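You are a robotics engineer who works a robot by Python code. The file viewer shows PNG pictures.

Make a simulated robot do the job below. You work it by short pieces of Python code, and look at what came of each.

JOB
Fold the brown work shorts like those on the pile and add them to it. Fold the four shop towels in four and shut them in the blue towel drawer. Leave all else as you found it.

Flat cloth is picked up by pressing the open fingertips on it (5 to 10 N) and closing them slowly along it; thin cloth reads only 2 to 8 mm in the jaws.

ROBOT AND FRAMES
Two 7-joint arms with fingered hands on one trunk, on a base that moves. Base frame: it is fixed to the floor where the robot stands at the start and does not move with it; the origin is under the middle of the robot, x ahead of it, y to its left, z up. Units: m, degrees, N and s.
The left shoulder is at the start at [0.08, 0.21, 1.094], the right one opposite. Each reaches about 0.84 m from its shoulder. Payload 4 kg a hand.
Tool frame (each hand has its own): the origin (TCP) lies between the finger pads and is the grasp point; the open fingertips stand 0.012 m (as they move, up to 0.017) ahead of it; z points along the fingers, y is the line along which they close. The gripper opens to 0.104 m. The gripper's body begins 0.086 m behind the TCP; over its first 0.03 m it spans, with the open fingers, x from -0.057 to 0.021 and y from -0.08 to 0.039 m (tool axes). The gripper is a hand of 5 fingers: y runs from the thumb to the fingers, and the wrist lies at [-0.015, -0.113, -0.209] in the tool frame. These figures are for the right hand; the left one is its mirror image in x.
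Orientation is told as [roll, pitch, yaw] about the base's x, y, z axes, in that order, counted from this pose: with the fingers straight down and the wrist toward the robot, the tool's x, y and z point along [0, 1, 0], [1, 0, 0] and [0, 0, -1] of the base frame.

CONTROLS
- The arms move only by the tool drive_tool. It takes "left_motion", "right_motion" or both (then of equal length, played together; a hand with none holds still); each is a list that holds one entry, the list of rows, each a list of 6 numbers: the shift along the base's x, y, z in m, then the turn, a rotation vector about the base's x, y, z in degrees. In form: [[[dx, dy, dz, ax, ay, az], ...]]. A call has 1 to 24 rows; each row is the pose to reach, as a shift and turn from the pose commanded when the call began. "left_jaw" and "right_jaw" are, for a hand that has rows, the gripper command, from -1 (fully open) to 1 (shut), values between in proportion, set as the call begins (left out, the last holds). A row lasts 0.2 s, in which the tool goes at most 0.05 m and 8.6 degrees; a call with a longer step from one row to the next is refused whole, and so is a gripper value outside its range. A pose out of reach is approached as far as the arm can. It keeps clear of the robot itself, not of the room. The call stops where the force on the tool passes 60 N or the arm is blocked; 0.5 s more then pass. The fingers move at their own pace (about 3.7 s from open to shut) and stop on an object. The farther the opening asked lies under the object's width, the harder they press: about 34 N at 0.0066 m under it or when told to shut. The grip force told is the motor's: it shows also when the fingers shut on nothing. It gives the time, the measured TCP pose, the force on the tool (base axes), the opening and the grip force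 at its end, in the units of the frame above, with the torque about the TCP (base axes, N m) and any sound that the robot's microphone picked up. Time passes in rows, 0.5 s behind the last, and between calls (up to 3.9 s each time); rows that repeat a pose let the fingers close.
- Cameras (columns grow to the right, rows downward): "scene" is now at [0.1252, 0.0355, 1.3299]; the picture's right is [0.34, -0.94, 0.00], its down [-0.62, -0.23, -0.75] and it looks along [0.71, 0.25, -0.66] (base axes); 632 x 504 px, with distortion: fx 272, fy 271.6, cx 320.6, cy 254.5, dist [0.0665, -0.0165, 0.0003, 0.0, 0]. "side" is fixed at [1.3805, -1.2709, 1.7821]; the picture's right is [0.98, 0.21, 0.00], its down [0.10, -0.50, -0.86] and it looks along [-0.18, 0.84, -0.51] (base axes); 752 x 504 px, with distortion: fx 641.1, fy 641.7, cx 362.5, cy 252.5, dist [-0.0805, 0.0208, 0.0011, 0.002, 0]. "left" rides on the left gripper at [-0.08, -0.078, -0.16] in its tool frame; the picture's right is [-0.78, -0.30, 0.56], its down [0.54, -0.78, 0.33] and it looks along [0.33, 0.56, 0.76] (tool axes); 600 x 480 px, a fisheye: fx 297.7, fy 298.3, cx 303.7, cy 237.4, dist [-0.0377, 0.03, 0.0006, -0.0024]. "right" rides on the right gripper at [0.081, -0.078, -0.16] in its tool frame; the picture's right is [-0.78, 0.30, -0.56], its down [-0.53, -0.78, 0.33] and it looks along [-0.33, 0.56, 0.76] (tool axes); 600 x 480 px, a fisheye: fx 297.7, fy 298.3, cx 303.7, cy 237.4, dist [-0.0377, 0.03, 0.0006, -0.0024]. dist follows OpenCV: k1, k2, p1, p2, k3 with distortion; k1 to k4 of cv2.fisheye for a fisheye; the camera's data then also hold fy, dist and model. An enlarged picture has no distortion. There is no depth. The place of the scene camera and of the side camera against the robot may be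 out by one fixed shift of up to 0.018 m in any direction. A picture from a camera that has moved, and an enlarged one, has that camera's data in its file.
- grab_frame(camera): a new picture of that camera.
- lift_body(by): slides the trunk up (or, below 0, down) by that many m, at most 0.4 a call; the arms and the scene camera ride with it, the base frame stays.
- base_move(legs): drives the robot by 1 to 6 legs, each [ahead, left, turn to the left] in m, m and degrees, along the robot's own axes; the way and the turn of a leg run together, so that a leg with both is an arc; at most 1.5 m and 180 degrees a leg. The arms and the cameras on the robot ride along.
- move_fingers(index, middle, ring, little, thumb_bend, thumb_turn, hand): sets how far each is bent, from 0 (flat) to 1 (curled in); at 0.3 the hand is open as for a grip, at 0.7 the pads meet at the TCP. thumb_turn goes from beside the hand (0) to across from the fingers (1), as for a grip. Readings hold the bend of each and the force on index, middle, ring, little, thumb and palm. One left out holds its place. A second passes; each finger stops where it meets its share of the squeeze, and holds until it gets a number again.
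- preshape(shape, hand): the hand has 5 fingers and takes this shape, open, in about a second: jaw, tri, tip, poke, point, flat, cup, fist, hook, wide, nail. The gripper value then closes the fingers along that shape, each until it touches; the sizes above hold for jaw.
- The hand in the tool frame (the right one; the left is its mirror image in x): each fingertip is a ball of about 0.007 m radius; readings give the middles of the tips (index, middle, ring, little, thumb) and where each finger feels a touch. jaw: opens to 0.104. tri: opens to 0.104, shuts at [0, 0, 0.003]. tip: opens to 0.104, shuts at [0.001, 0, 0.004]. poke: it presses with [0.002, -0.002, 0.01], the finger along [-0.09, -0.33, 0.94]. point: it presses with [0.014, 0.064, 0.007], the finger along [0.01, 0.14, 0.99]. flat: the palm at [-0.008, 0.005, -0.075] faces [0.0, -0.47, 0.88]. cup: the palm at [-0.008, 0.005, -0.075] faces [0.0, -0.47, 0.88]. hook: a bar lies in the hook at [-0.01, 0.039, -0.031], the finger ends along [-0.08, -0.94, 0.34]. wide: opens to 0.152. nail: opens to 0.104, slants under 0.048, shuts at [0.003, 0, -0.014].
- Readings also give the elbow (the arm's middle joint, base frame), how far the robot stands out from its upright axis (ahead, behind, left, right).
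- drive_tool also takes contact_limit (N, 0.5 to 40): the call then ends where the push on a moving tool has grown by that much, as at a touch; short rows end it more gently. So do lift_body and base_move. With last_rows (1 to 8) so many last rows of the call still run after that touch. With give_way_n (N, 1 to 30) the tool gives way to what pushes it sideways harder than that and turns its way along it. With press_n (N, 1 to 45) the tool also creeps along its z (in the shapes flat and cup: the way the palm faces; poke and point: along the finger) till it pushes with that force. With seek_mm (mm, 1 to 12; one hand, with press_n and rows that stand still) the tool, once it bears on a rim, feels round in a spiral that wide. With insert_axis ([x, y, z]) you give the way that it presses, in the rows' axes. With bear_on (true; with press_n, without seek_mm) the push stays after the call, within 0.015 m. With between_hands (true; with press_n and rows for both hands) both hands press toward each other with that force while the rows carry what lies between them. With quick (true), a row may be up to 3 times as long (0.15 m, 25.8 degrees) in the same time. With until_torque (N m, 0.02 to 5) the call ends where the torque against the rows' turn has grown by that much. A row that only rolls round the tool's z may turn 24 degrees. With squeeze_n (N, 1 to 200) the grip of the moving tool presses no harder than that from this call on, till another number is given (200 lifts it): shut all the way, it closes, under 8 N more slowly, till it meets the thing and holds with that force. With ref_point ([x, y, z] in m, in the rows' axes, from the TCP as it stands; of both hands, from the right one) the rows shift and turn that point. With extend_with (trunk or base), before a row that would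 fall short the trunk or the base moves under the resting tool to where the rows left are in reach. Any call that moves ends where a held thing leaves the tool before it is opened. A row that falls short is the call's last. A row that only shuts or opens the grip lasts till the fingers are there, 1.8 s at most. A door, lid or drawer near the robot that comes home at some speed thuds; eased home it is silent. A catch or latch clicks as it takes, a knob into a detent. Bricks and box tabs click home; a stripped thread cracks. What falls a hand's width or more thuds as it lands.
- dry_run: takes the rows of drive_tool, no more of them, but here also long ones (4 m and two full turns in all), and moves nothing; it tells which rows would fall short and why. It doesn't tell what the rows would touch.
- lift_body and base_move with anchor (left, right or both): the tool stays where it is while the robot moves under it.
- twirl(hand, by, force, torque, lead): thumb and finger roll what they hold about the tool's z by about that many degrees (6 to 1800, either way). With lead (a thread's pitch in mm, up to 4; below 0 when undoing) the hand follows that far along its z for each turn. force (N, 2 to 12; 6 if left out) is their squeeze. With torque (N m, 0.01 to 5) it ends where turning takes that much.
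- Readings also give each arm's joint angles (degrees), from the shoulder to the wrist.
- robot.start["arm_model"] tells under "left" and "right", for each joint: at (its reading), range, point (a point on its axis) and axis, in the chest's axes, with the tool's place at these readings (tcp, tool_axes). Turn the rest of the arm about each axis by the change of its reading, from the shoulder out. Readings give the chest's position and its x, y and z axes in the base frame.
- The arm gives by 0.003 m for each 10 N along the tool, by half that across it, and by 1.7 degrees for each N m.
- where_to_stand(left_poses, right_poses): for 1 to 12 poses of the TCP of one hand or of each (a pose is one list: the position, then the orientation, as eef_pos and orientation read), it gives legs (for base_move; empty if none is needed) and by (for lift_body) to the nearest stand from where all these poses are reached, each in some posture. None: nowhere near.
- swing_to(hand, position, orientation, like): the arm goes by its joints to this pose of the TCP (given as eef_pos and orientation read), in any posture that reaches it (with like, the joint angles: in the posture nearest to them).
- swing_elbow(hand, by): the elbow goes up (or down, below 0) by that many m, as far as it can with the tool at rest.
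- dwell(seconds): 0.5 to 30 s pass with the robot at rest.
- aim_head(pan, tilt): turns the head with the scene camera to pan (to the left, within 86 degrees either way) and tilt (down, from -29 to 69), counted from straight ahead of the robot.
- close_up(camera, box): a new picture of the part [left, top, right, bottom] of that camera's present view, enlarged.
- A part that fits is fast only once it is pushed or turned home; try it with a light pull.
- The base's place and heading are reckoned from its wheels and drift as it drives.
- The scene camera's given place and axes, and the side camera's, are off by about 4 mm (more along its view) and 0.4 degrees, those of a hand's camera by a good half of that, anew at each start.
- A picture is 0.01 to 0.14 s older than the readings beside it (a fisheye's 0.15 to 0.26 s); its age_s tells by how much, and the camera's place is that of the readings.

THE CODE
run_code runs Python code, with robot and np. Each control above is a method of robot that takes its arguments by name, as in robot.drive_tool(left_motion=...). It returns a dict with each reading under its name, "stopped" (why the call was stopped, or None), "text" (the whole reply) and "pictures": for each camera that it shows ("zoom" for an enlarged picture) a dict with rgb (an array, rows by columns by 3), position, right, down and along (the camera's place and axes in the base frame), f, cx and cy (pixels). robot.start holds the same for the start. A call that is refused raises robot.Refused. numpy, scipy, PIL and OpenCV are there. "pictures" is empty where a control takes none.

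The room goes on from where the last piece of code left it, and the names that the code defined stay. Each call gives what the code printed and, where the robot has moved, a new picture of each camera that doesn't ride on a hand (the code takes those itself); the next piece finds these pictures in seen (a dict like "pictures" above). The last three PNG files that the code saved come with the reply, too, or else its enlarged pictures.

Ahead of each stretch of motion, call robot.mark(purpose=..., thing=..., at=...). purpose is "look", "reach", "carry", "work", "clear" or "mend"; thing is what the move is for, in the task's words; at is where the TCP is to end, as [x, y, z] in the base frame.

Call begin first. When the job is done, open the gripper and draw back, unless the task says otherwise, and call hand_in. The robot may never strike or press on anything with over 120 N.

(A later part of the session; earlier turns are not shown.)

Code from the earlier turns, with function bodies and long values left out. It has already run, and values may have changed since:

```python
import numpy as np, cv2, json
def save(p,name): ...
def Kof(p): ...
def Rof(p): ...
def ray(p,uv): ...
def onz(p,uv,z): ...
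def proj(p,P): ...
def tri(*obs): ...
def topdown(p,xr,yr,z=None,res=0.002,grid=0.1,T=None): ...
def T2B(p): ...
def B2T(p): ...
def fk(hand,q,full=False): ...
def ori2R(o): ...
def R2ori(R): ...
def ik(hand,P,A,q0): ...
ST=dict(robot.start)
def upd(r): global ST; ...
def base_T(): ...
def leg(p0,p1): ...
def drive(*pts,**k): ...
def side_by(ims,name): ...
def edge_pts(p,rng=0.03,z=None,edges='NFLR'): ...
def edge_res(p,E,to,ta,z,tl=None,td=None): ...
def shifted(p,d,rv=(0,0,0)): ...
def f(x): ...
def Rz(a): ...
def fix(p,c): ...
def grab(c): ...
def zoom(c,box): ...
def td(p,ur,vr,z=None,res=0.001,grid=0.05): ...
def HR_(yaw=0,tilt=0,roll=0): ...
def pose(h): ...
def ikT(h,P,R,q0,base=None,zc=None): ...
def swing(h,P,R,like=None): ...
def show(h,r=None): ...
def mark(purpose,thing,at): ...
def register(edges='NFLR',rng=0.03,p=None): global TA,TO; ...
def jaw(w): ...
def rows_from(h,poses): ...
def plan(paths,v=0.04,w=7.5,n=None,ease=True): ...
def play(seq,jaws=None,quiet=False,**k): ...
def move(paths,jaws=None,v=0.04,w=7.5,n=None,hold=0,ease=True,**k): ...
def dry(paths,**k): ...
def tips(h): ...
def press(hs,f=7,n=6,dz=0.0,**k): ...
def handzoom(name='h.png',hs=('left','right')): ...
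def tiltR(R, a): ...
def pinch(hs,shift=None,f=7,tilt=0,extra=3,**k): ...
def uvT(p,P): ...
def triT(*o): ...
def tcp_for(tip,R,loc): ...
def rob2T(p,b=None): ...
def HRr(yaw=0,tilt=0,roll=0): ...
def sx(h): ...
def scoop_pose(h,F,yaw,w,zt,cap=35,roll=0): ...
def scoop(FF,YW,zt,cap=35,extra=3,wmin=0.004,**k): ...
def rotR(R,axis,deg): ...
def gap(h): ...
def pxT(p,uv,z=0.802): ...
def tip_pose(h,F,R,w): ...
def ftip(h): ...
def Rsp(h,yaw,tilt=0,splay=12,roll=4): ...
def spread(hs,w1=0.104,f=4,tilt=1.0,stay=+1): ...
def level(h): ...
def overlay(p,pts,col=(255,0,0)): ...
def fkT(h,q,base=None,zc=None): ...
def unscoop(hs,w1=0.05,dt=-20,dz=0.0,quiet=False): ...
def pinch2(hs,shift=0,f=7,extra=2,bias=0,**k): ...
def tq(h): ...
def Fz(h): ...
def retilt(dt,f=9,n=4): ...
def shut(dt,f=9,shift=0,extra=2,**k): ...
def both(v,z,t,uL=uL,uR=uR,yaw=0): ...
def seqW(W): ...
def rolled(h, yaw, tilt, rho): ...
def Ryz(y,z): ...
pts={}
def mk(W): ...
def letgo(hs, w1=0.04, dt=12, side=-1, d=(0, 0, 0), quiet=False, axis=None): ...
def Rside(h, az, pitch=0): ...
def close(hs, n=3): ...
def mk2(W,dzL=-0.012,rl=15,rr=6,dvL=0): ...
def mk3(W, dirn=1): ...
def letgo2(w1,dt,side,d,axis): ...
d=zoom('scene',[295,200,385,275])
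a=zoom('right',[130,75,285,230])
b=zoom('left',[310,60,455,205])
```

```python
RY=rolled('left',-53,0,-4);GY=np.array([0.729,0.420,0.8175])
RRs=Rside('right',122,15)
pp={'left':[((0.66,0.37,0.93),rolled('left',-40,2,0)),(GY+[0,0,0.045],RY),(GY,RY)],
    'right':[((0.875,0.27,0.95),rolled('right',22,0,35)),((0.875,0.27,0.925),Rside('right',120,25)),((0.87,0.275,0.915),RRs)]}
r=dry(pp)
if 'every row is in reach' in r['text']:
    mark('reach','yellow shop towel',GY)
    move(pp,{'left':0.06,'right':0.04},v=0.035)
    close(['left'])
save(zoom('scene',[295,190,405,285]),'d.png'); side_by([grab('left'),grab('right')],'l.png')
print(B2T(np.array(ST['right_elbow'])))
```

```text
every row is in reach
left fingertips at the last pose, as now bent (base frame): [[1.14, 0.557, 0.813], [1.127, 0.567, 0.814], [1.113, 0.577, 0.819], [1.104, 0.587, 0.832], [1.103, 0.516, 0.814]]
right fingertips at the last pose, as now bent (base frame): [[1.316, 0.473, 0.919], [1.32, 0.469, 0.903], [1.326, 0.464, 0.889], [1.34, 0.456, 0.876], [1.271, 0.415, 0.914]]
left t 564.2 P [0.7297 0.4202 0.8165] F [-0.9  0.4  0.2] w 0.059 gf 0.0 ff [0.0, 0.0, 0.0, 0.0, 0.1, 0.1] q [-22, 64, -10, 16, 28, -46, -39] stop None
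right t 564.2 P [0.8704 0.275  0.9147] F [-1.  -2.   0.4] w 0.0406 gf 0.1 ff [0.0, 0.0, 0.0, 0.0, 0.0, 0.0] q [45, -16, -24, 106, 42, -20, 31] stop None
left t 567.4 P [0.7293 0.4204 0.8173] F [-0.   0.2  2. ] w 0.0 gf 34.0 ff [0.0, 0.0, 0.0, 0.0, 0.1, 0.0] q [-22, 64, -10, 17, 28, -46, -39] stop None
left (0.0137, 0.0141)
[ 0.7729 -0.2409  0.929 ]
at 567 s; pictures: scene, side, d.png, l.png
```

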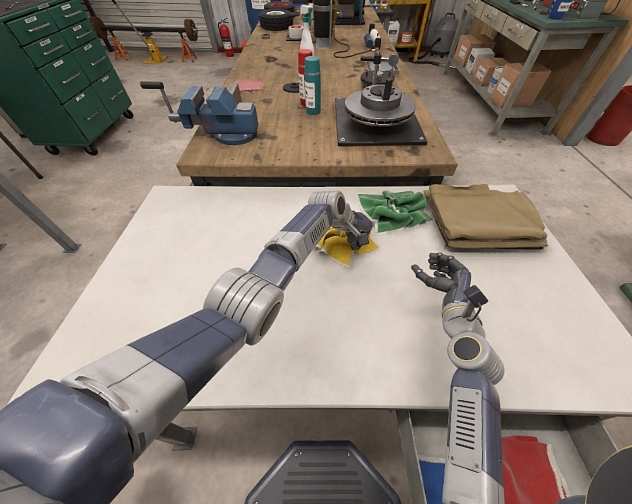

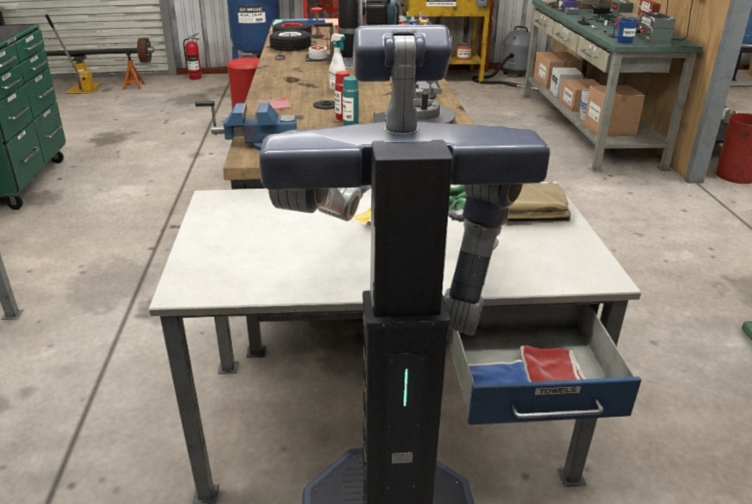

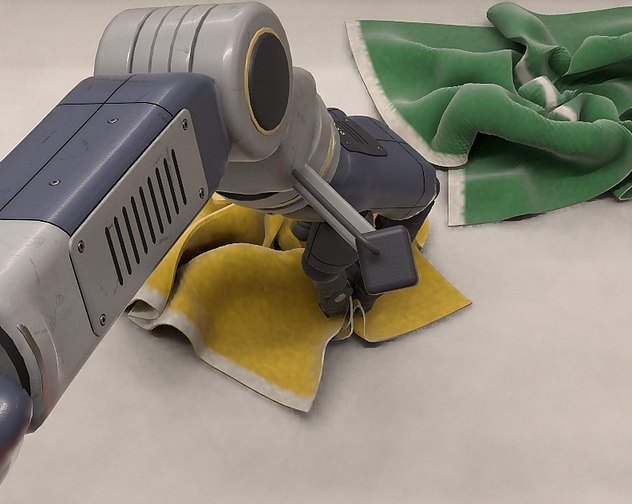

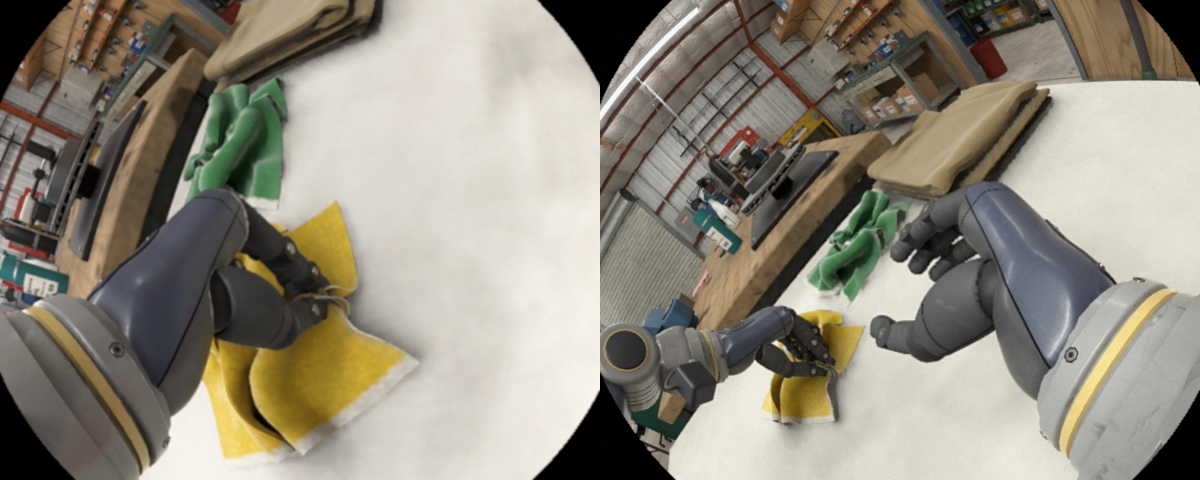

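```python
pp={'left':[((0.732,0.415,0.87),RY),((0.755,0.385,0.975),rolled('left',-53,12,0))]}
r=dry(pp)
if 'every row is in reach' in r['text']:
    mark('work','yellow shop towel',(0.755,0.385,0.975))
    move(pp,v=0.025)
d=zoom('scene',[315,190,415,290]); a=zoom('right',[110,250,310,450]); b=zoom('left',[220,190,440,410])
save(d,'d.png');save(a,'a.png');save(b,'b.png')
```

```text
every row is in reach
left fingertips at the last pose, as now bent (base frame): [[1.163, 0.512, 0.971], [1.153, 0.521, 0.972], [1.132, 0.529, 0.974], [1.12, 0.537, 0.987], [1.15, 0.506, 0.97]]
left t 569.4 P [0.7549 0.3848 0.9752] F [-0.4  0.4 -1.3] w 0.0 gf 33.8 ff [0.0, 0.0, 0.0, 0.0, 0.0, 0.0] q [-20, 56, -9, 56, 29, -67, -26] stop None
at 570 s; pictures: scene, side, d.png, a.png, b.png
```

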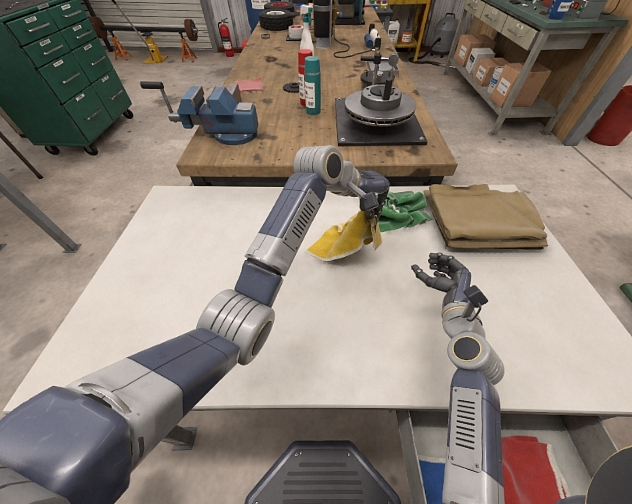

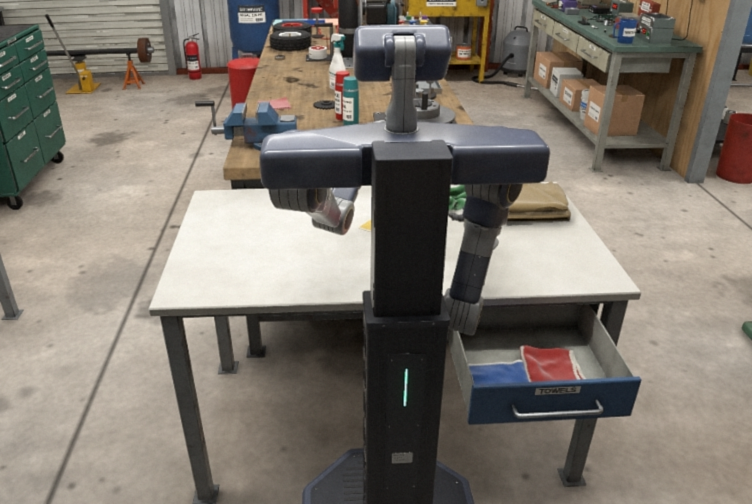

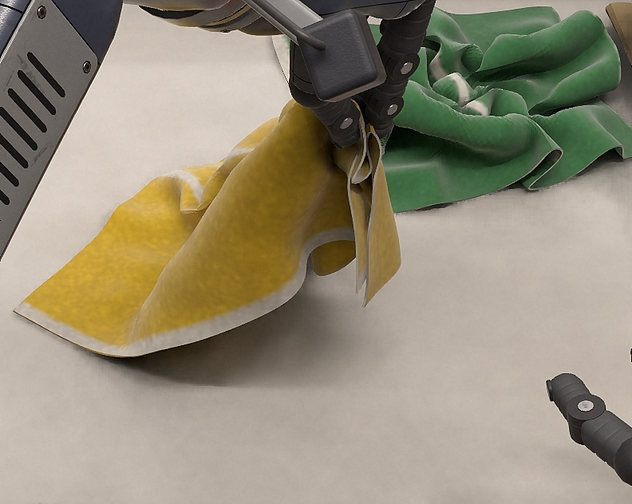

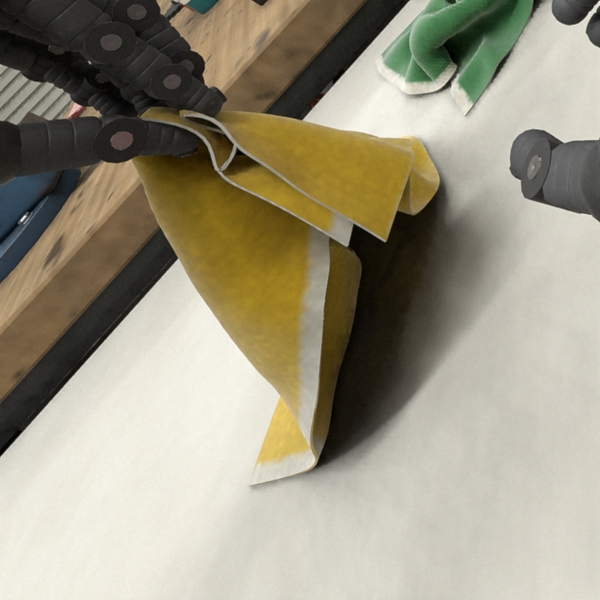

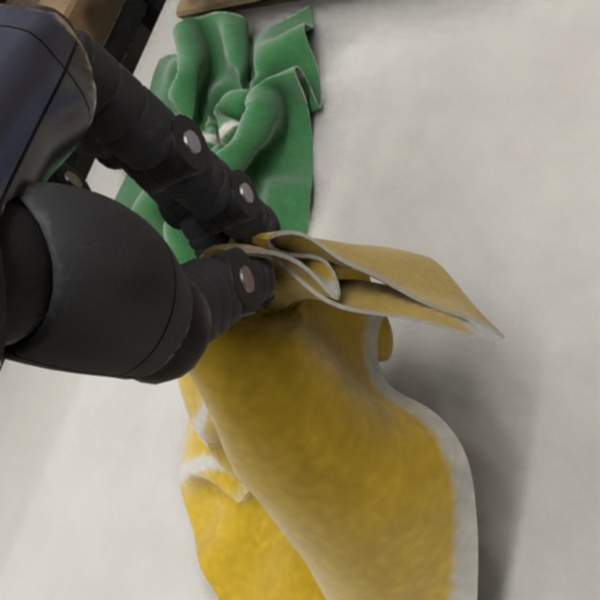

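```python
for nm,o in dict(P=[(d,(365,306)),(a,(386,241)),(b,(503,336))],H1=[(d,(358,292)),(a,(348,246)),(b,(484,336))],Pin=[(d,(401,262)),(a,(413,146)),(b,(437,259))],
   Ptop=[(d,(369,125)),(a,(182,115)),(b,(272,235))],Htop=[(a,(140,120)),(b,(215,247))],valley=[(d,(360,178)),(a,(222,172)),(b,(338,297))]).items():
    x,e=triT(*o);pts[nm]=x;print(nm,np.round(x,4),e)
print(np.round(tips('left'),3))
side_by([zoom('right',[160,270,250,360]),zoom('left',[290,250,410,370])],'a.png')
```

```text
P [0.7649 0.3406 0.8857] [0.0026 0.0011 0.0028]
H1 [0.759  0.3391 0.9003] [0.0017 0.0013 0.0007]
Pin [0.7906 0.3734 0.8837] [0.0023 0.0053 0.0063]
Ptop [0.7588 0.3751 0.9771] [0.0043 0.0008 0.0038]
Htop [0.7487 0.3796 0.9863] [0.0006 0.0006]
valley [0.7528 0.3621 0.9546] [0.0052 0.0018 0.0038]
[[0.763 0.382 0.972]
 [0.755 0.393 0.971]
 [0.738 0.407 0.974]
 [0.728 0.417 0.987]
 [0.748 0.379 0.97 ]]
at 570 s; pictures: a.png
```

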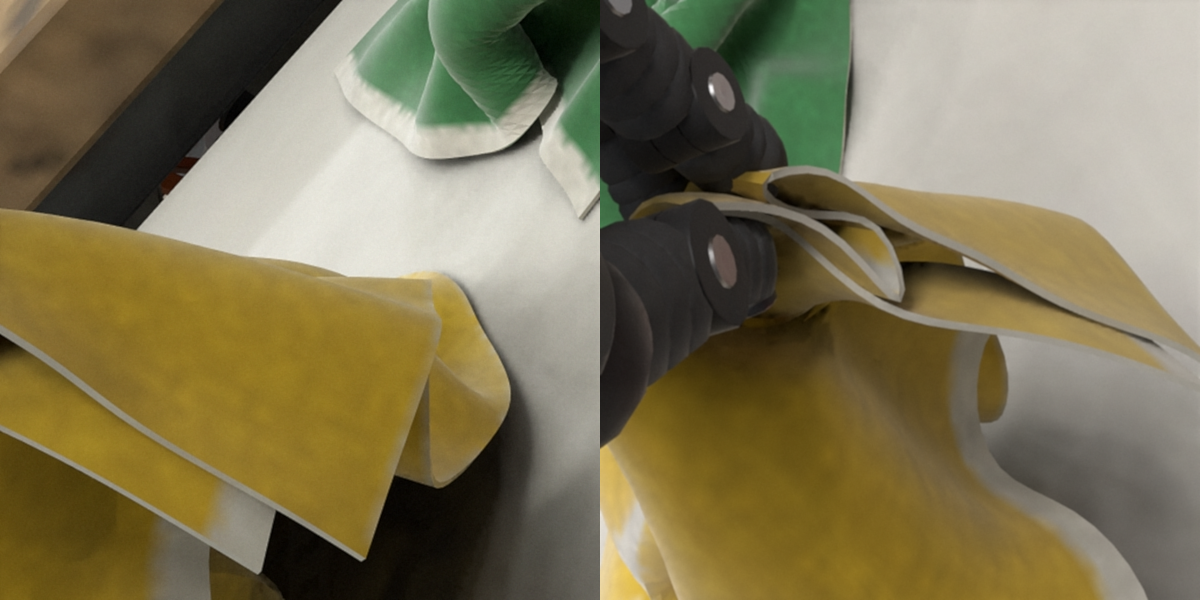

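```python
pp={'left':[((0.745,0.385,0.985),rolled('left',-3,3,0))],'right':[((0.84,0.27,0.925),Rside('right',115,12))]}
r=dry(pp)
if 'every row is in reach' in r['text']:
    mark('reach','yellow shop towel',(0.84,0.27,0.925))
    move(pp,v=0.02,w=6)
d=zoom('scene',[315,190,415,290]); a=zoom('right',[110,250,310,450]); b=zoom('left',[240,190,460,410])
save(d,'d.png');save(a,'a.png');save(b,'b.png')
```

```text
every row is in reach
left fingertips at the last pose, as now bent (base frame): [[1.151, 0.516, 0.98], [1.138, 0.512, 0.981], [1.118, 0.503, 0.984], [1.104, 0.501, 0.997], [1.147, 0.501, 0.981]]
right fingertips at the last pose, as now bent (base frame): [[1.287, 0.45, 0.93], [1.29, 0.446, 0.913], [1.295, 0.442, 0.898], [1.306, 0.432, 0.885], [1.248, 0.411, 0.924]]
left t 572.3 P [0.7451 0.3851 0.9845] F [-0.4 -0.3  0.5] w 0.0 gf 34.1 ff [0.1, 0.1, 0.0, 0.0, 0.0, 0.0] q [-31, 62, -12, 52, -12, -80, 35] stop None
right t 572.3 P [0.8403 0.2698 0.9252] F [-1.4 -0.1 -0.9] w 0.0406 gf 0.1 ff [0.0, 0.0, 0.1, 0.0, 0.0, 0.0] q [59, -26, -42, 108, 25, -10, 40] stop None
at 572 s; pictures: scene, side, d.png, a.png, b.png
```

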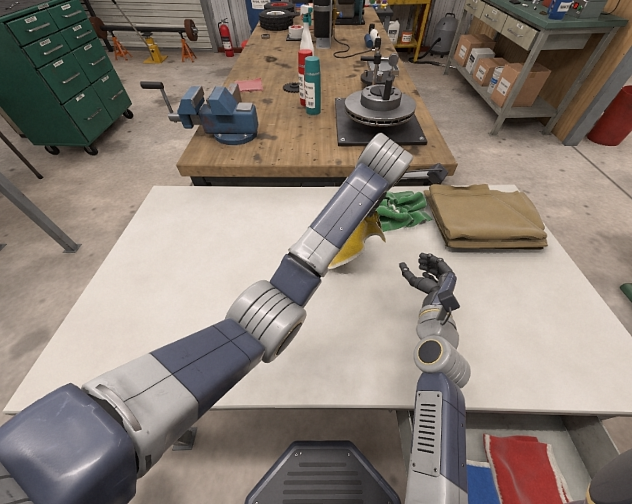

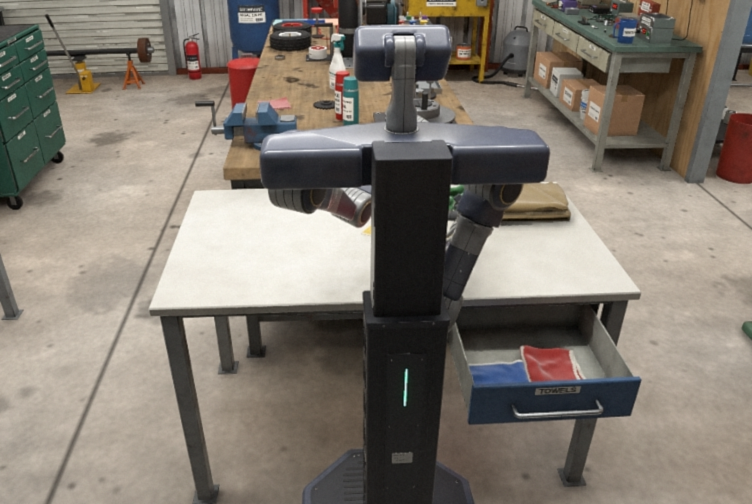

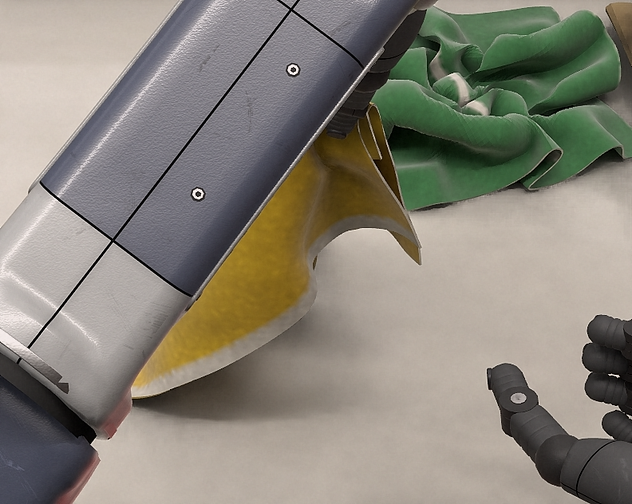

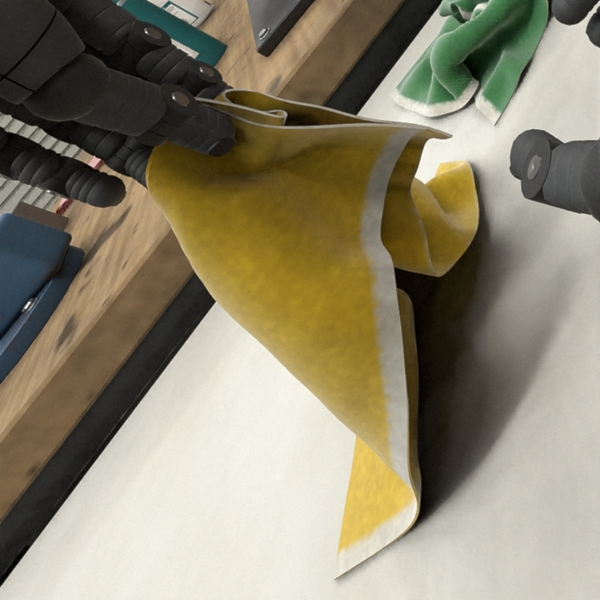

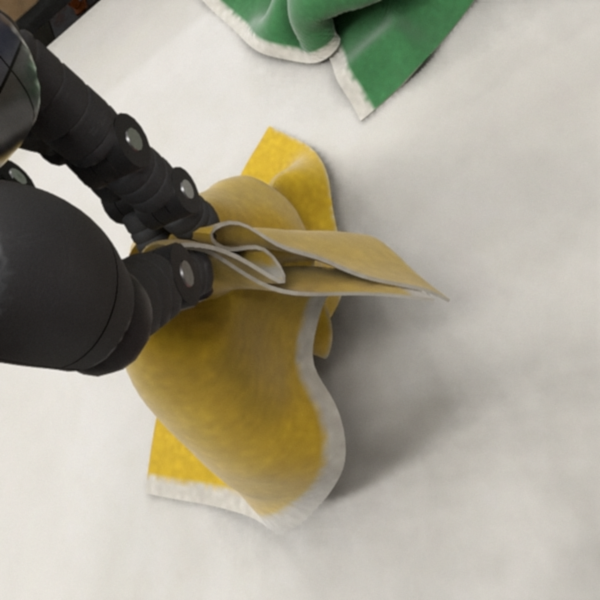

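```python
for nm,o in dict(P=[(d,(421,264)),(a,(452,136)),(b,(449,300))],H1=[(d,(420,249)),(a,(424,131)),(b,(432,295))],hem=[(d,(365,229)),(a,(383,240)),(b,(322,305))],
   valley=[(d,(380,158)),(a,(287,120)),(b,(284,282))]).items():
    x,e=triT(*o);pts[nm]=x;print(nm,np.round(x,4),e)
print(np.round(tips('left'),3)); print(pxT(b,(375,238),0.897))
```

```text
P [0.794  0.3539 0.9039] [0.002  0.0014 0.0011]
H1 [0.7909 0.3539 0.9165] [0.0011 0.0009 0.0004]
hem [0.7538 0.3658 0.9079] [0.0146 0.0181 0.0051]
valley [0.7645 0.3651 0.9662] [0.0033 0.002  0.002 ]
[[0.752 0.389 0.98 ]
 [0.738 0.391 0.98 ]
 [0.717 0.386 0.983]
 [0.703 0.388 0.997]
 [0.744 0.377 0.981]]
[0.7818 0.3865 0.897 ]
at 572 s; pictures: none, as the robot has not moved
```

```python
RG=Ryz((0.8,0.56,0.15),(-0.55,0.82,-0.2));G=np.array([0.7775,0.370,0.9255])
pp={'right':[(G-RG[:,2]*0.055,RG),(G,RG)]}
r=dry(pp)
if 'every row is in reach' in r['text']:
    mark('reach','yellow shop towel',G)
    move(pp,{'right':0.032},v=0.025)
d=zoom('scene',[340,200,420,280]); a=zoom('right',[180,210,380,410]); b=zoom('left',[260,210,460,410])
save(d,'d.png');save(a,'a.png');save(b,'b.png')
```

```text
every row is in reach
right fingertips at the last pose, as now bent (base frame): [[1.193, 0.529, 0.934], [1.198, 0.528, 0.918], [1.204, 0.527, 0.903], [1.219, 0.521, 0.89], [1.162, 0.485, 0.92]]
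right t 574.9 P [0.7763 0.3694 0.9251] F [-1.9 -1.9 -0.2] w 0.0307 gf 0.0 ff [0.0, 0.0, 0.1, 0.0, 0.0, 0.0] q [103, -12, -98, 88, 17, -3, 47] stop None
at 575 s; pictures: scene, side, d.png, a.png, b.png
```

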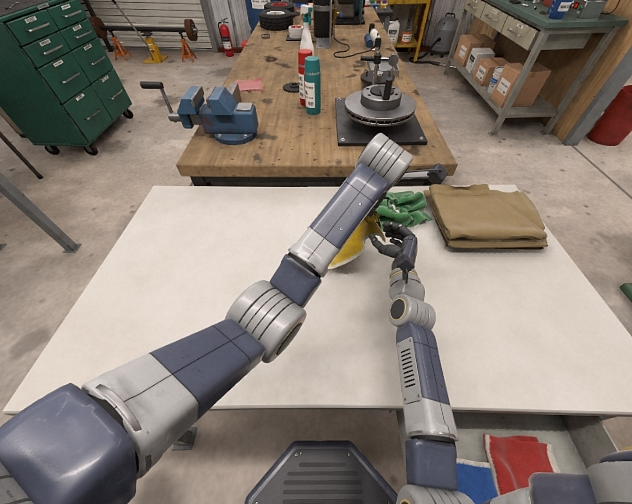

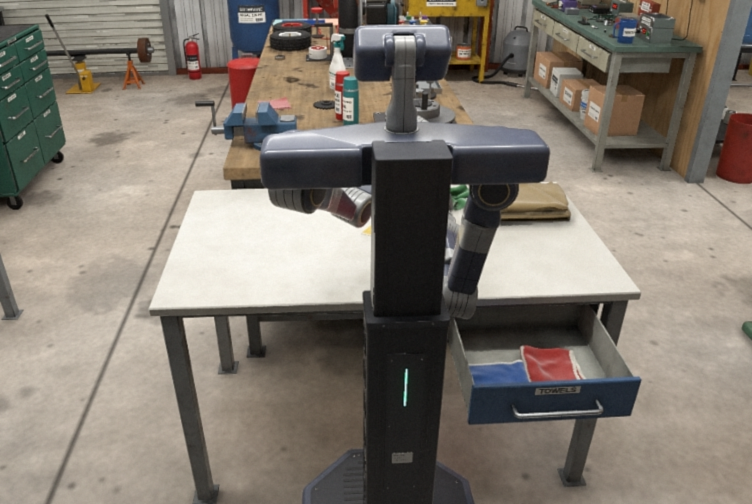

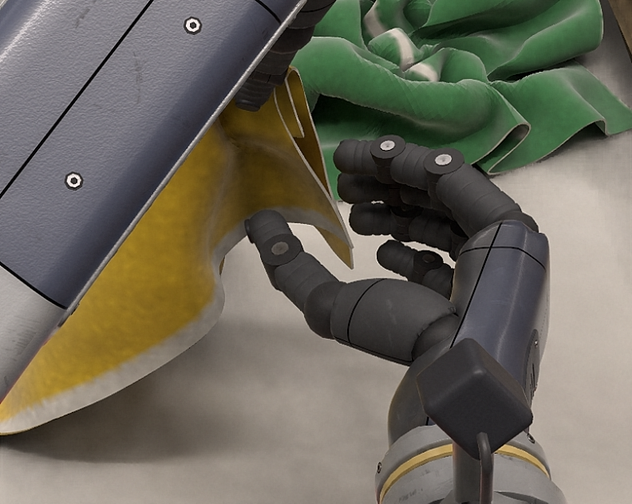

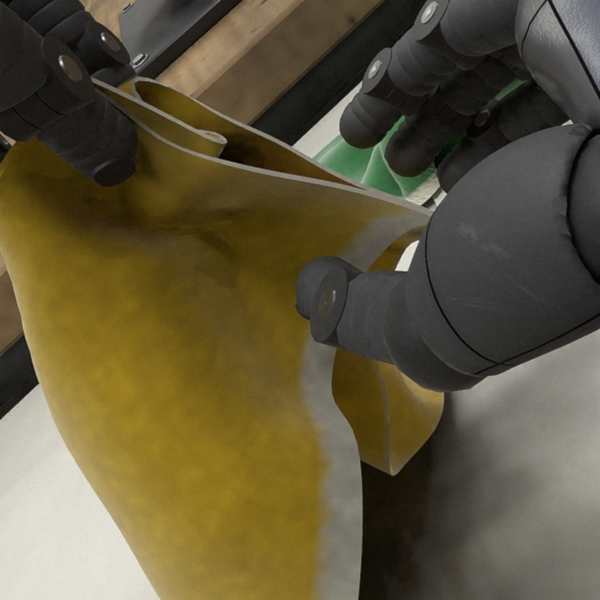

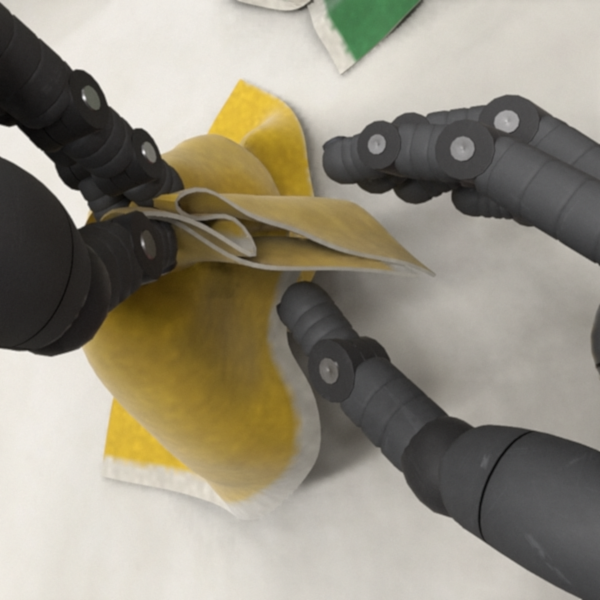

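```python
P,R=pose('right')
mark('work','yellow shop towel',P+[0,0,0.004])
move({'right':[(P+[0.001,-0.001,0.004],R)]},v=0.01)
close(['right'])
d=zoom('scene',[340,200,420,280]); a=zoom('right',[180,210,380,410]); b=zoom('left',[260,210,460,410])
side_by([a,b],'a.png')
PL,RL=pose('left');PR,RR=pose('right')
pathL=[(PL+[-0.008,0.002,0.025],RL),(PL+[-0.07,-0.03,0.06],rolled('left',0,3,15)),((0.60,0.28,1.07),rolled('left',10,3,40)),((0.56,0.22,1.06),Rside('left',45,25))]
pathR=[(PR+[0.004,-0.002,0.0],RR),((0.80,0.36,0.975),rolled('right',20,0,58)),((0.79,0.345,1.06),rolled('right',5,0,38)),((0.745,0.32,1.14),rolled('right',-12,3,22))]
r=dry({'left':pathL,'right':pathR})
q=ST['right_joint angles']
for P_,R_ in pathR: o=ikT('right',P_,R_,q);q=o[0];print(o)
```

```text
right t 575.5 P [0.7781 0.3691 0.929 ] F [-1.3 -3.3 -1.1] w 0.0307 gf 0.1 ff [0.0, 0.1, 0.1, 0.1, 0.1, 0.1] q [103, -12, -98, 88, 17, -4, 47] stop None
right t 577.7 P [0.7779 0.3692 0.9291] F [-1.9 -3.3 -0.8] w 0.0 gf 34.0 ff [0.0, 0.0, 0.1, 0.1, 0.0, 0.0] q [103, -12, -98, 88, 17, -4, 47] stop None
right (0.008, 0.0069)
right hand would fall short: row 3, 4, 5, 6, 7, 8, 9, 10, 11, 12, 13, 14, 15, 16, 17, 18, 19, 20, 21, 22 (row 3: joint 1 at its end (1 is at the shoulder); short by 0.003 m and 7.0 degrees; the last pose is in reach with the trunk moved by -0.1 m; with extend_with the robot looks for a place from which the rows are in reach)
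left fingertips at the last pose, as now bent (base frame): [[1.017, 0.306, 1.065], [1.013, 0.3, 1.052], [1.012, 0.288, 1.035], [1.002, 0.273, 1.027], [1.026, 0.295, 1.058]]
right fingertips at the last pose, as now bent (base frame): [[1.157, 0.45, 1.139], [1.174, 0.451, 1.132], [1.19, 0.45, 1.13], [1.209, 0.454, 1.135], [1.165, 0.443, 1.137]]
(array([ 105.,  -12., -100.,   88.,   18.,   -4.,   46.]), np.float64(0.0), np.float64(0.0), array([ 0.78, -0.17,  0.92]))
(array([ 39.,  57., -49.,  49., 102., -75., -10.]), np.float64(0.0), np.float64(0.0), array([1.01, 0.02, 1.04]))
(array([ 46.,  62., -53.,  84.,  74., -72.,  29.]), np.float64(0.0), np.float64(0.0), array([1.04, 0.01, 1.06]))
(array([ 35.,  79., -55.,  98.,  53., -90.,  66.]), np.float64(0.0), np.float64(0.0), array([1.02, 0.07, 1.14]))
at 582 s; pictures: scene, side, a.png
```

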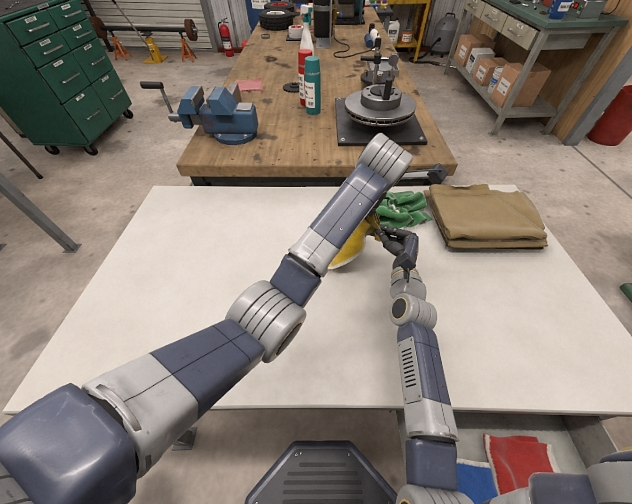

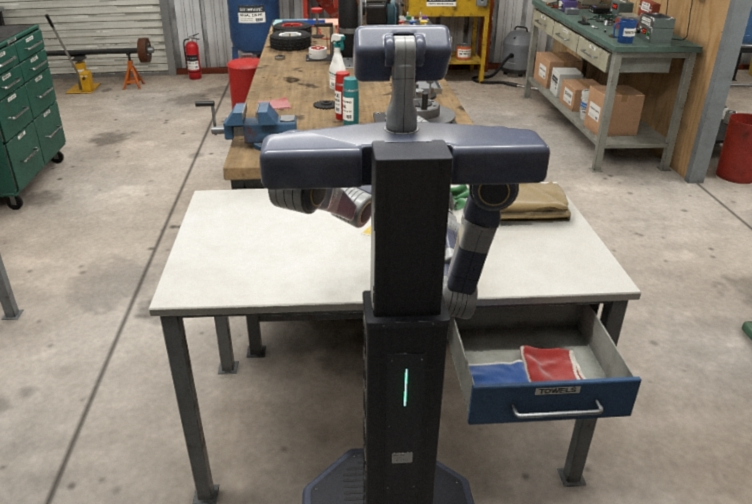

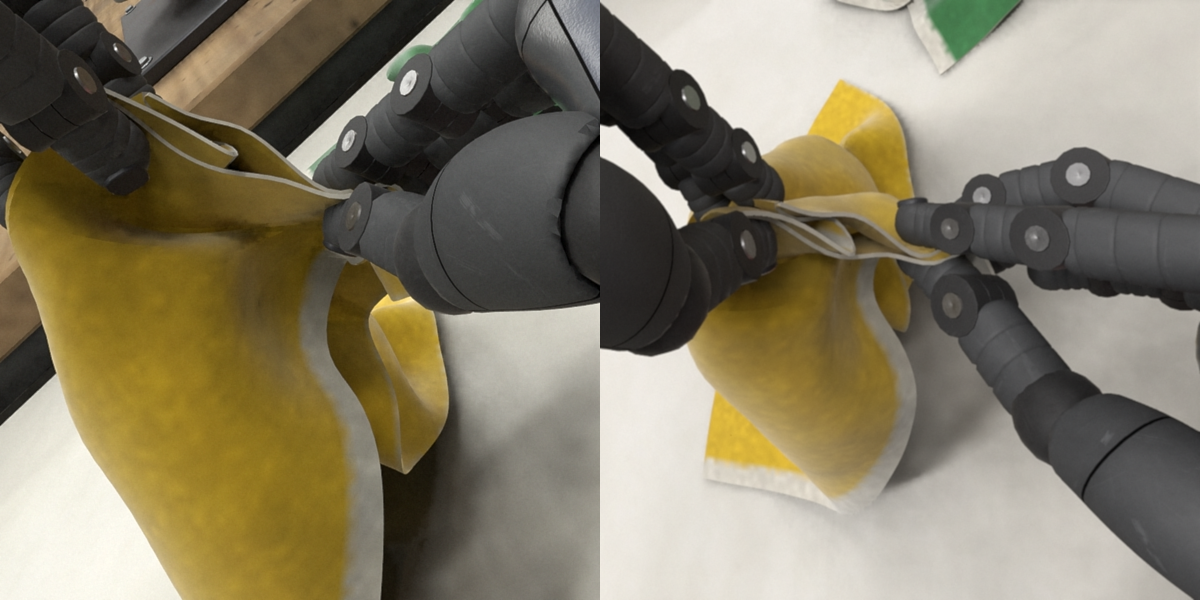

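```python
def okp(pp,**k):
    seq=plan(pp,**k);N=len(next(iter(seq.values())));idx=np.unique(np.linspace(0,N-1,min(N,24)).round().astype(int))
    r=robot.dry_run(**{h+'_motion':[rows_from(h,[seq[h][i] for i in idx])] for h in seq});return 'every row is in reach' in r['text'],r['text'].split('\n')[0][:230]
for nm,pathR in dict(
  a=[(PR+[0.004,-0.002,0.005],RR),((0.80,0.36,0.96),rolled('right',10,0,80)),((0.79,0.345,1.04),rolled('right',-5,0,55)),((0.745,0.32,1.14),rolled('right',-12,3,25))],
  b=[(PR+[0.004,-0.002,0.005],RR),((0.80,0.36,0.99),rolled('right',25,0,82)),((0.79,0.345,1.07),rolled('right',5,0,65)),((0.745,0.32,1.14),rolled('right',-12,3,25))],
  c=[(PR+[0.004,-0.002,0.005],RR),((0.81,0.36,0.96),rolled('right',18,-15,65)),((0.79,0.345,1.05),rolled('right',0,-8,45)),((0.745,0.32,1.14),rolled('right',-12,3,25))]).items():
    print(nm,okp({'left':pathL,'right':pathR}))
```

```text
a (False, 'right hand would fall short: row 3, 4, 5, 6, 7, 8, 9, 10, 11, 12, 13, 14, 15, 16, 17, 18, 19, 20, 21 (row 3: joint 1 at its end (1 is at the shoulder); short by 0.005 m and 7.0 degrees; the last pose is in reach with the trunk mov')
b (False, 'right hand would fall short: row 3, 4, 5, 6, 7, 8, 9, 10, 11, 12, 13, 14, 15, 16, 17, 18, 19, 20, 21, 22 (row 3: joint 1 at its end (1 is at the shoulder); short by 0.008 m and 8.0 degrees; the last pose is in reach with the trunk')
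c (False, 'right hand would fall short: row 3, 4, 5, 6, 7, 8, 9, 10, 11, 12, 13, 14, 15, 16, 17, 18, 19, 20, 21, 22 (row 3: joint 1 at its end (1 is at the shoulder); short by 0.006 m and 7.0 degrees; the last pose is in reach with the trunk')
at 588 s; pictures: scene, side
```

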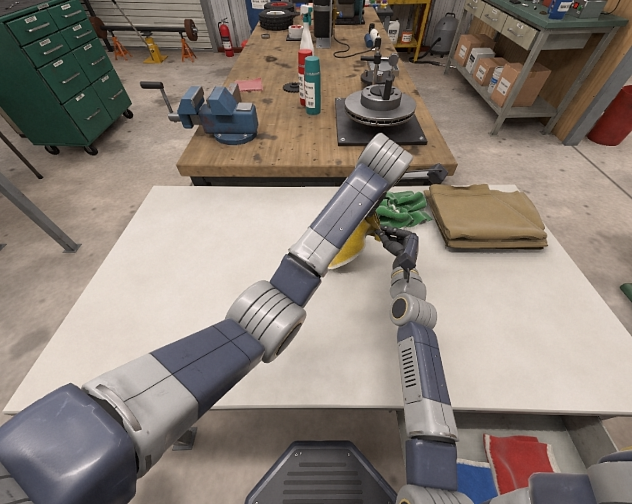

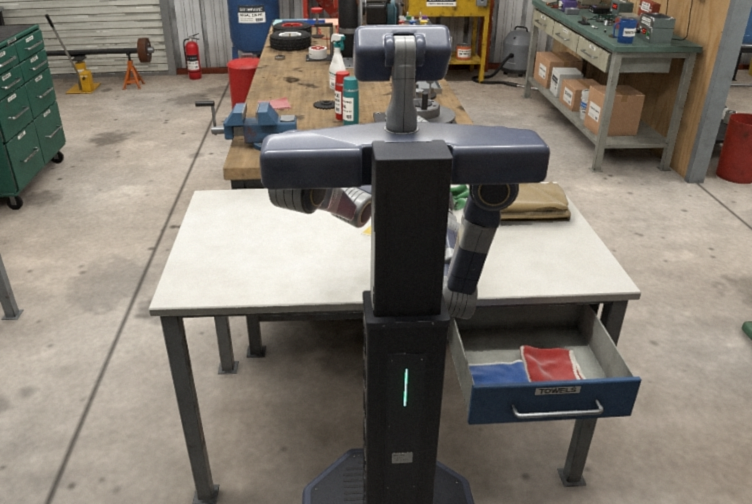

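```python
q0=np.array(ST['right_joint angles'],float)
TP=np.array([0.765,0.32,1.15]);TR=rolled('right',-10,3,24)
q1=ikT('right',TP,TR,[40,60,-55,98,45,-85,62])[0];print(q1)
for a_ in np.linspace(0,1,9):
    o=fkT('right',q0+(q1-q0)*a_);print(np.round(o[0],3),np.round(o[1][:,2],2))
```

```text
[ 36.  75. -48.  98.  53. -92.  58.]
[0.778 0.366 0.932] [-0.55  0.81 -0.19]
[0.795 0.343 0.877] [-0.62  0.69 -0.38]
[0.822 0.328 0.852] [-0.64  0.56 -0.53]
[0.848 0.325 0.856] [-0.63  0.44 -0.64]
[0.864 0.332 0.886] [-0.59  0.34 -0.73]
[0.863 0.342 0.937] [-0.55  0.25 -0.8 ]
[0.844 0.349 1.002] [-0.5   0.19 -0.85]
[0.808 0.342 1.075] [-0.44  0.14 -0.89]
[0.763 0.318 1.149] [-0.38  0.12 -0.92]
at 588 s; pictures: none, as the robot has not moved
```

```python
for d_ in [(0,0,0.14),(0.03,0,0.14),(-0.03,-0.02,0.14),(0.02,0.04,0.14),(0,-0.05,0.14)]:
    print(d_,okp({'right':[(PR+np.array(d_)*[0.3,0.3,0.3],RR),(PR+np.array(d_),RR)],'left':[pathL[1],pathL[3]]}))
```

```text
(0, 0, 0.14) (False, 'right hand would fall short: row 7, 8, 9, 10, 11, 12, 13 (row 7: joint 1 at its end (1 is at the shoulder); short by 0.006 m and 0.0 degrees; another posture of the arm reaches the last pose; with extend_with the robot looks for a')
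(0.03, 0, 0.14) (False, 'right hand would fall short: row 5, 6, 7, 8, 9, 10, 11, 12, 13 (row 5: joint 1 at its end (1 is at the shoulder); short by 0.007 m and 0.0 degrees; another posture of the arm reaches the last pose; with extend_with the robot looks')
(-0.03, -0.02, 0.14) (True, 'every row is in reach')
(0.02, 0.04, 0.14) (False, 'right hand would fall short: row 3, 4, 5, 6, 7, 8, 9, 10, 11, 12, 13 (row 3: joint 1 at its end (1 is at the shoulder); short by 0.014 m and 0.0 degrees; another posture of the arm reaches the last pose; with extend_with the robot')
(0, -0.05, 0.14) (True, 'every row is in reach')
at 596 s; pictures: scene, side
```

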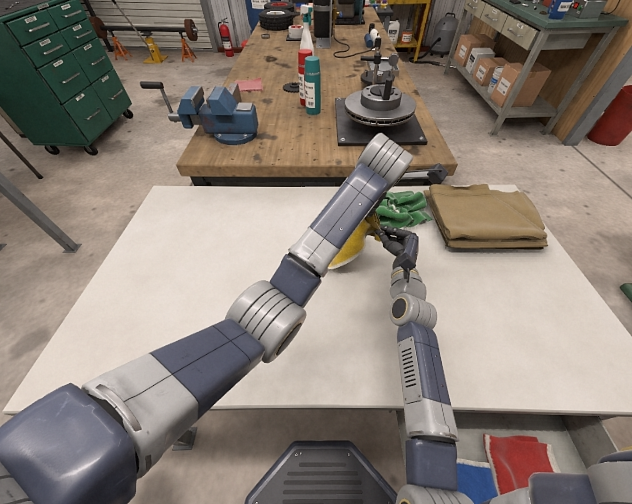

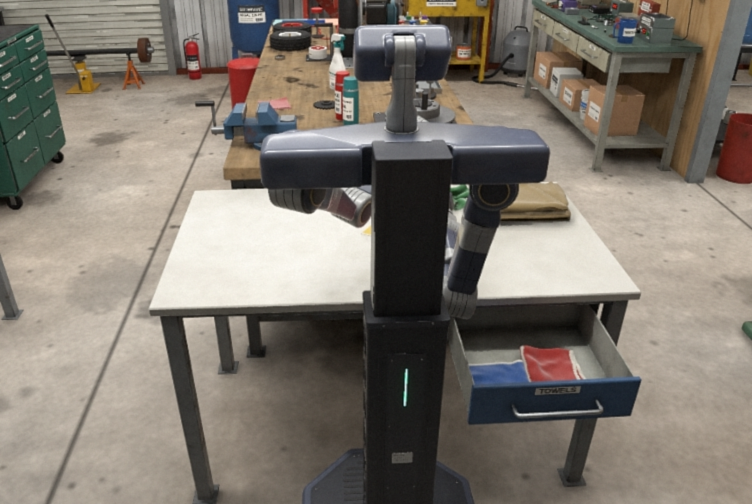

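```python
pp={'left':pathL,'right':[(PR+[0,-0.002,0.002],RR),(PR+[0,-0.012,0.02],RR),(PR+[0,-0.035,0.085],RR),(PR+[0,-0.055,0.14],RR)]}
ok,t=okp(pp);print(t)
if ok:
    mark('carry','yellow shop towel',TP)
    play({'left':[(PL,RL)]*5},{'left':0.055},quiet=True)
    move(pp,v=0.035,w=8)
    q0=np.array(ST['right_joint angles'],float)
    print([np.round(fkT('right',q0+(q1-q0)*a_)[0],3).tolist() for a_ in np.linspace(0,1,6)])
    swing('right',TP,TR,like=q1)
print(gap('right'))
save(zoom('scene',[300,100,460,300]),'d.png'); save(grab('left'),'l.png'); save(grab('right'),'r.png')
```

```text
every row is in reach
left t 606.9 P [0.5586 0.2198 1.0604] F [-1.6  0.9 -1.8] w 0.0549 gf 0.0 ff [0.0, 0.0, 0.1, 0.0, 0.0, 0.0] q [-35, 0, 8, 134, -22, -67, 91] stop None
right t 606.9 P [0.7777 0.3138 1.0694] F [-1.3 -0.3 -1.4] w 0.0 gf 33.8 ff [0.0, 0.0, 0.0, 0.0, 0.1, 0.1] q [94, -24, -88, 118, 4, -32, 48] stop None
[[0.78, 0.311, 1.071], [0.767, 0.295, 0.975], [0.791, 0.289, 0.935], [0.816, 0.304, 0.959], [0.809, 0.323, 1.038], [0.763, 0.318, 1.149]]
Traceback (most recent call last):
  File "code171", line 9, in <module>
    swing('right',TP,TR,like=q1)
    ~~~~~^^^^^^^^^^^^^^^^^^^^^^^
  File "code11", line 4, in swing
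    r=upd(robot.swing_to(hand=h,position=T2B(P).tolist(),orientation=R2ori(Rz(TA)@R).tolist(),**k));show(h,r);return r
          ~~~~~~~~~~~~~~^^^^^^^^^^^^^^^^^^^^^^^^^^^^^^^^^^^^^^^^^^^^^^^^^^^^^^^^^^^^^^^^^^^^^^^^^^
Refused: it found no way there; nothing moved
at 608 s; pictures: scene, side
```

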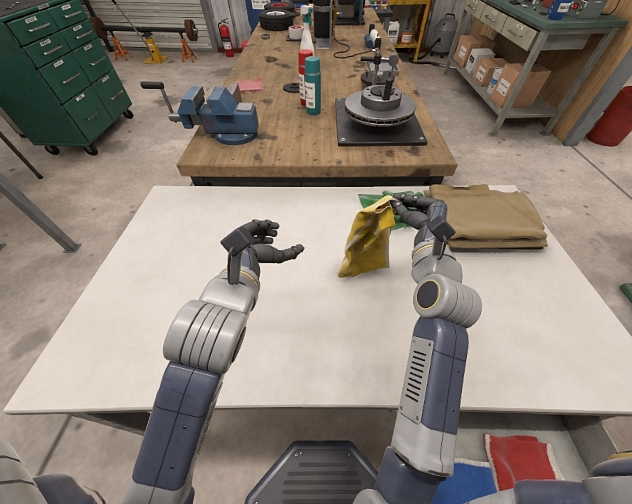

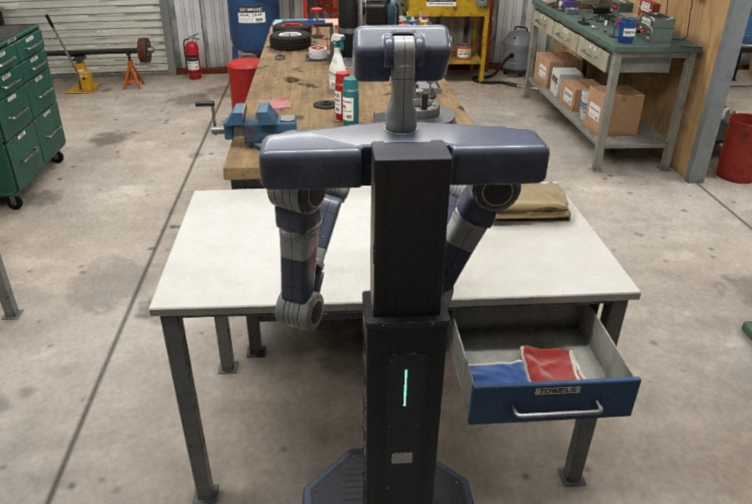

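```python
PR,RR=pose('right')
for nm,pathR in dict(
  a=[((0.77,0.30,1.10),rolled('right',15,0,60)),(TP,TR)],
  b=[((0.74,0.27,1.10),rolled('right',25,0,55)),((0.75,0.29,1.13),rolled('right',10,0,30)),(TP,TR)],
  c=[((0.75,0.24,1.08),rolled('right',34,0,50)),((0.76,0.27,1.12),rolled('right',20,0,25)),(TP,TR)]).items():
    print(nm,okp({'right':pathR}))
print(B2T(np.array(ST['right_elbow'])))
d=zoom('scene',[325,185,415,285]); save(d,'d.png'); save(grab('left'),'l.png'); save(grab('right'),'r.png')
```

```text
a (False, 'right hand would fall short: row 3, 4, 5, 6, 7, 8, 9, 10, 11, 12, 13, 14, 15, 16, 17 (row 3: joint 1 at its end (1 is at the shoulder); short by 0.003 m and 8.0 degrees; another posture of the arm reaches the last pose; with exten')
b (False, 'right hand would fall short: row 4, 5, 6, 7, 8, 9, 10, 11, 12, 13, 14, 15, 16, 17, 18, 19 (row 4: joint 1 at its end (1 is at the shoulder); short by 0.01 m and 10.0 degrees; another posture of the arm reaches the last pose; with ')
c (False, 'right hand would fall short: row 4 (row 4: joint 1 at its end (1 is at the shoulder); short by 0.008 m and 5.0 degrees; another posture of the arm reaches the last pose; with extend_with the robot looks for a place from which the ')
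[ 0.7126 -0.1752  0.939 ]
at 608 s; pictures: scene, side, d.png, l.png, r.png
```

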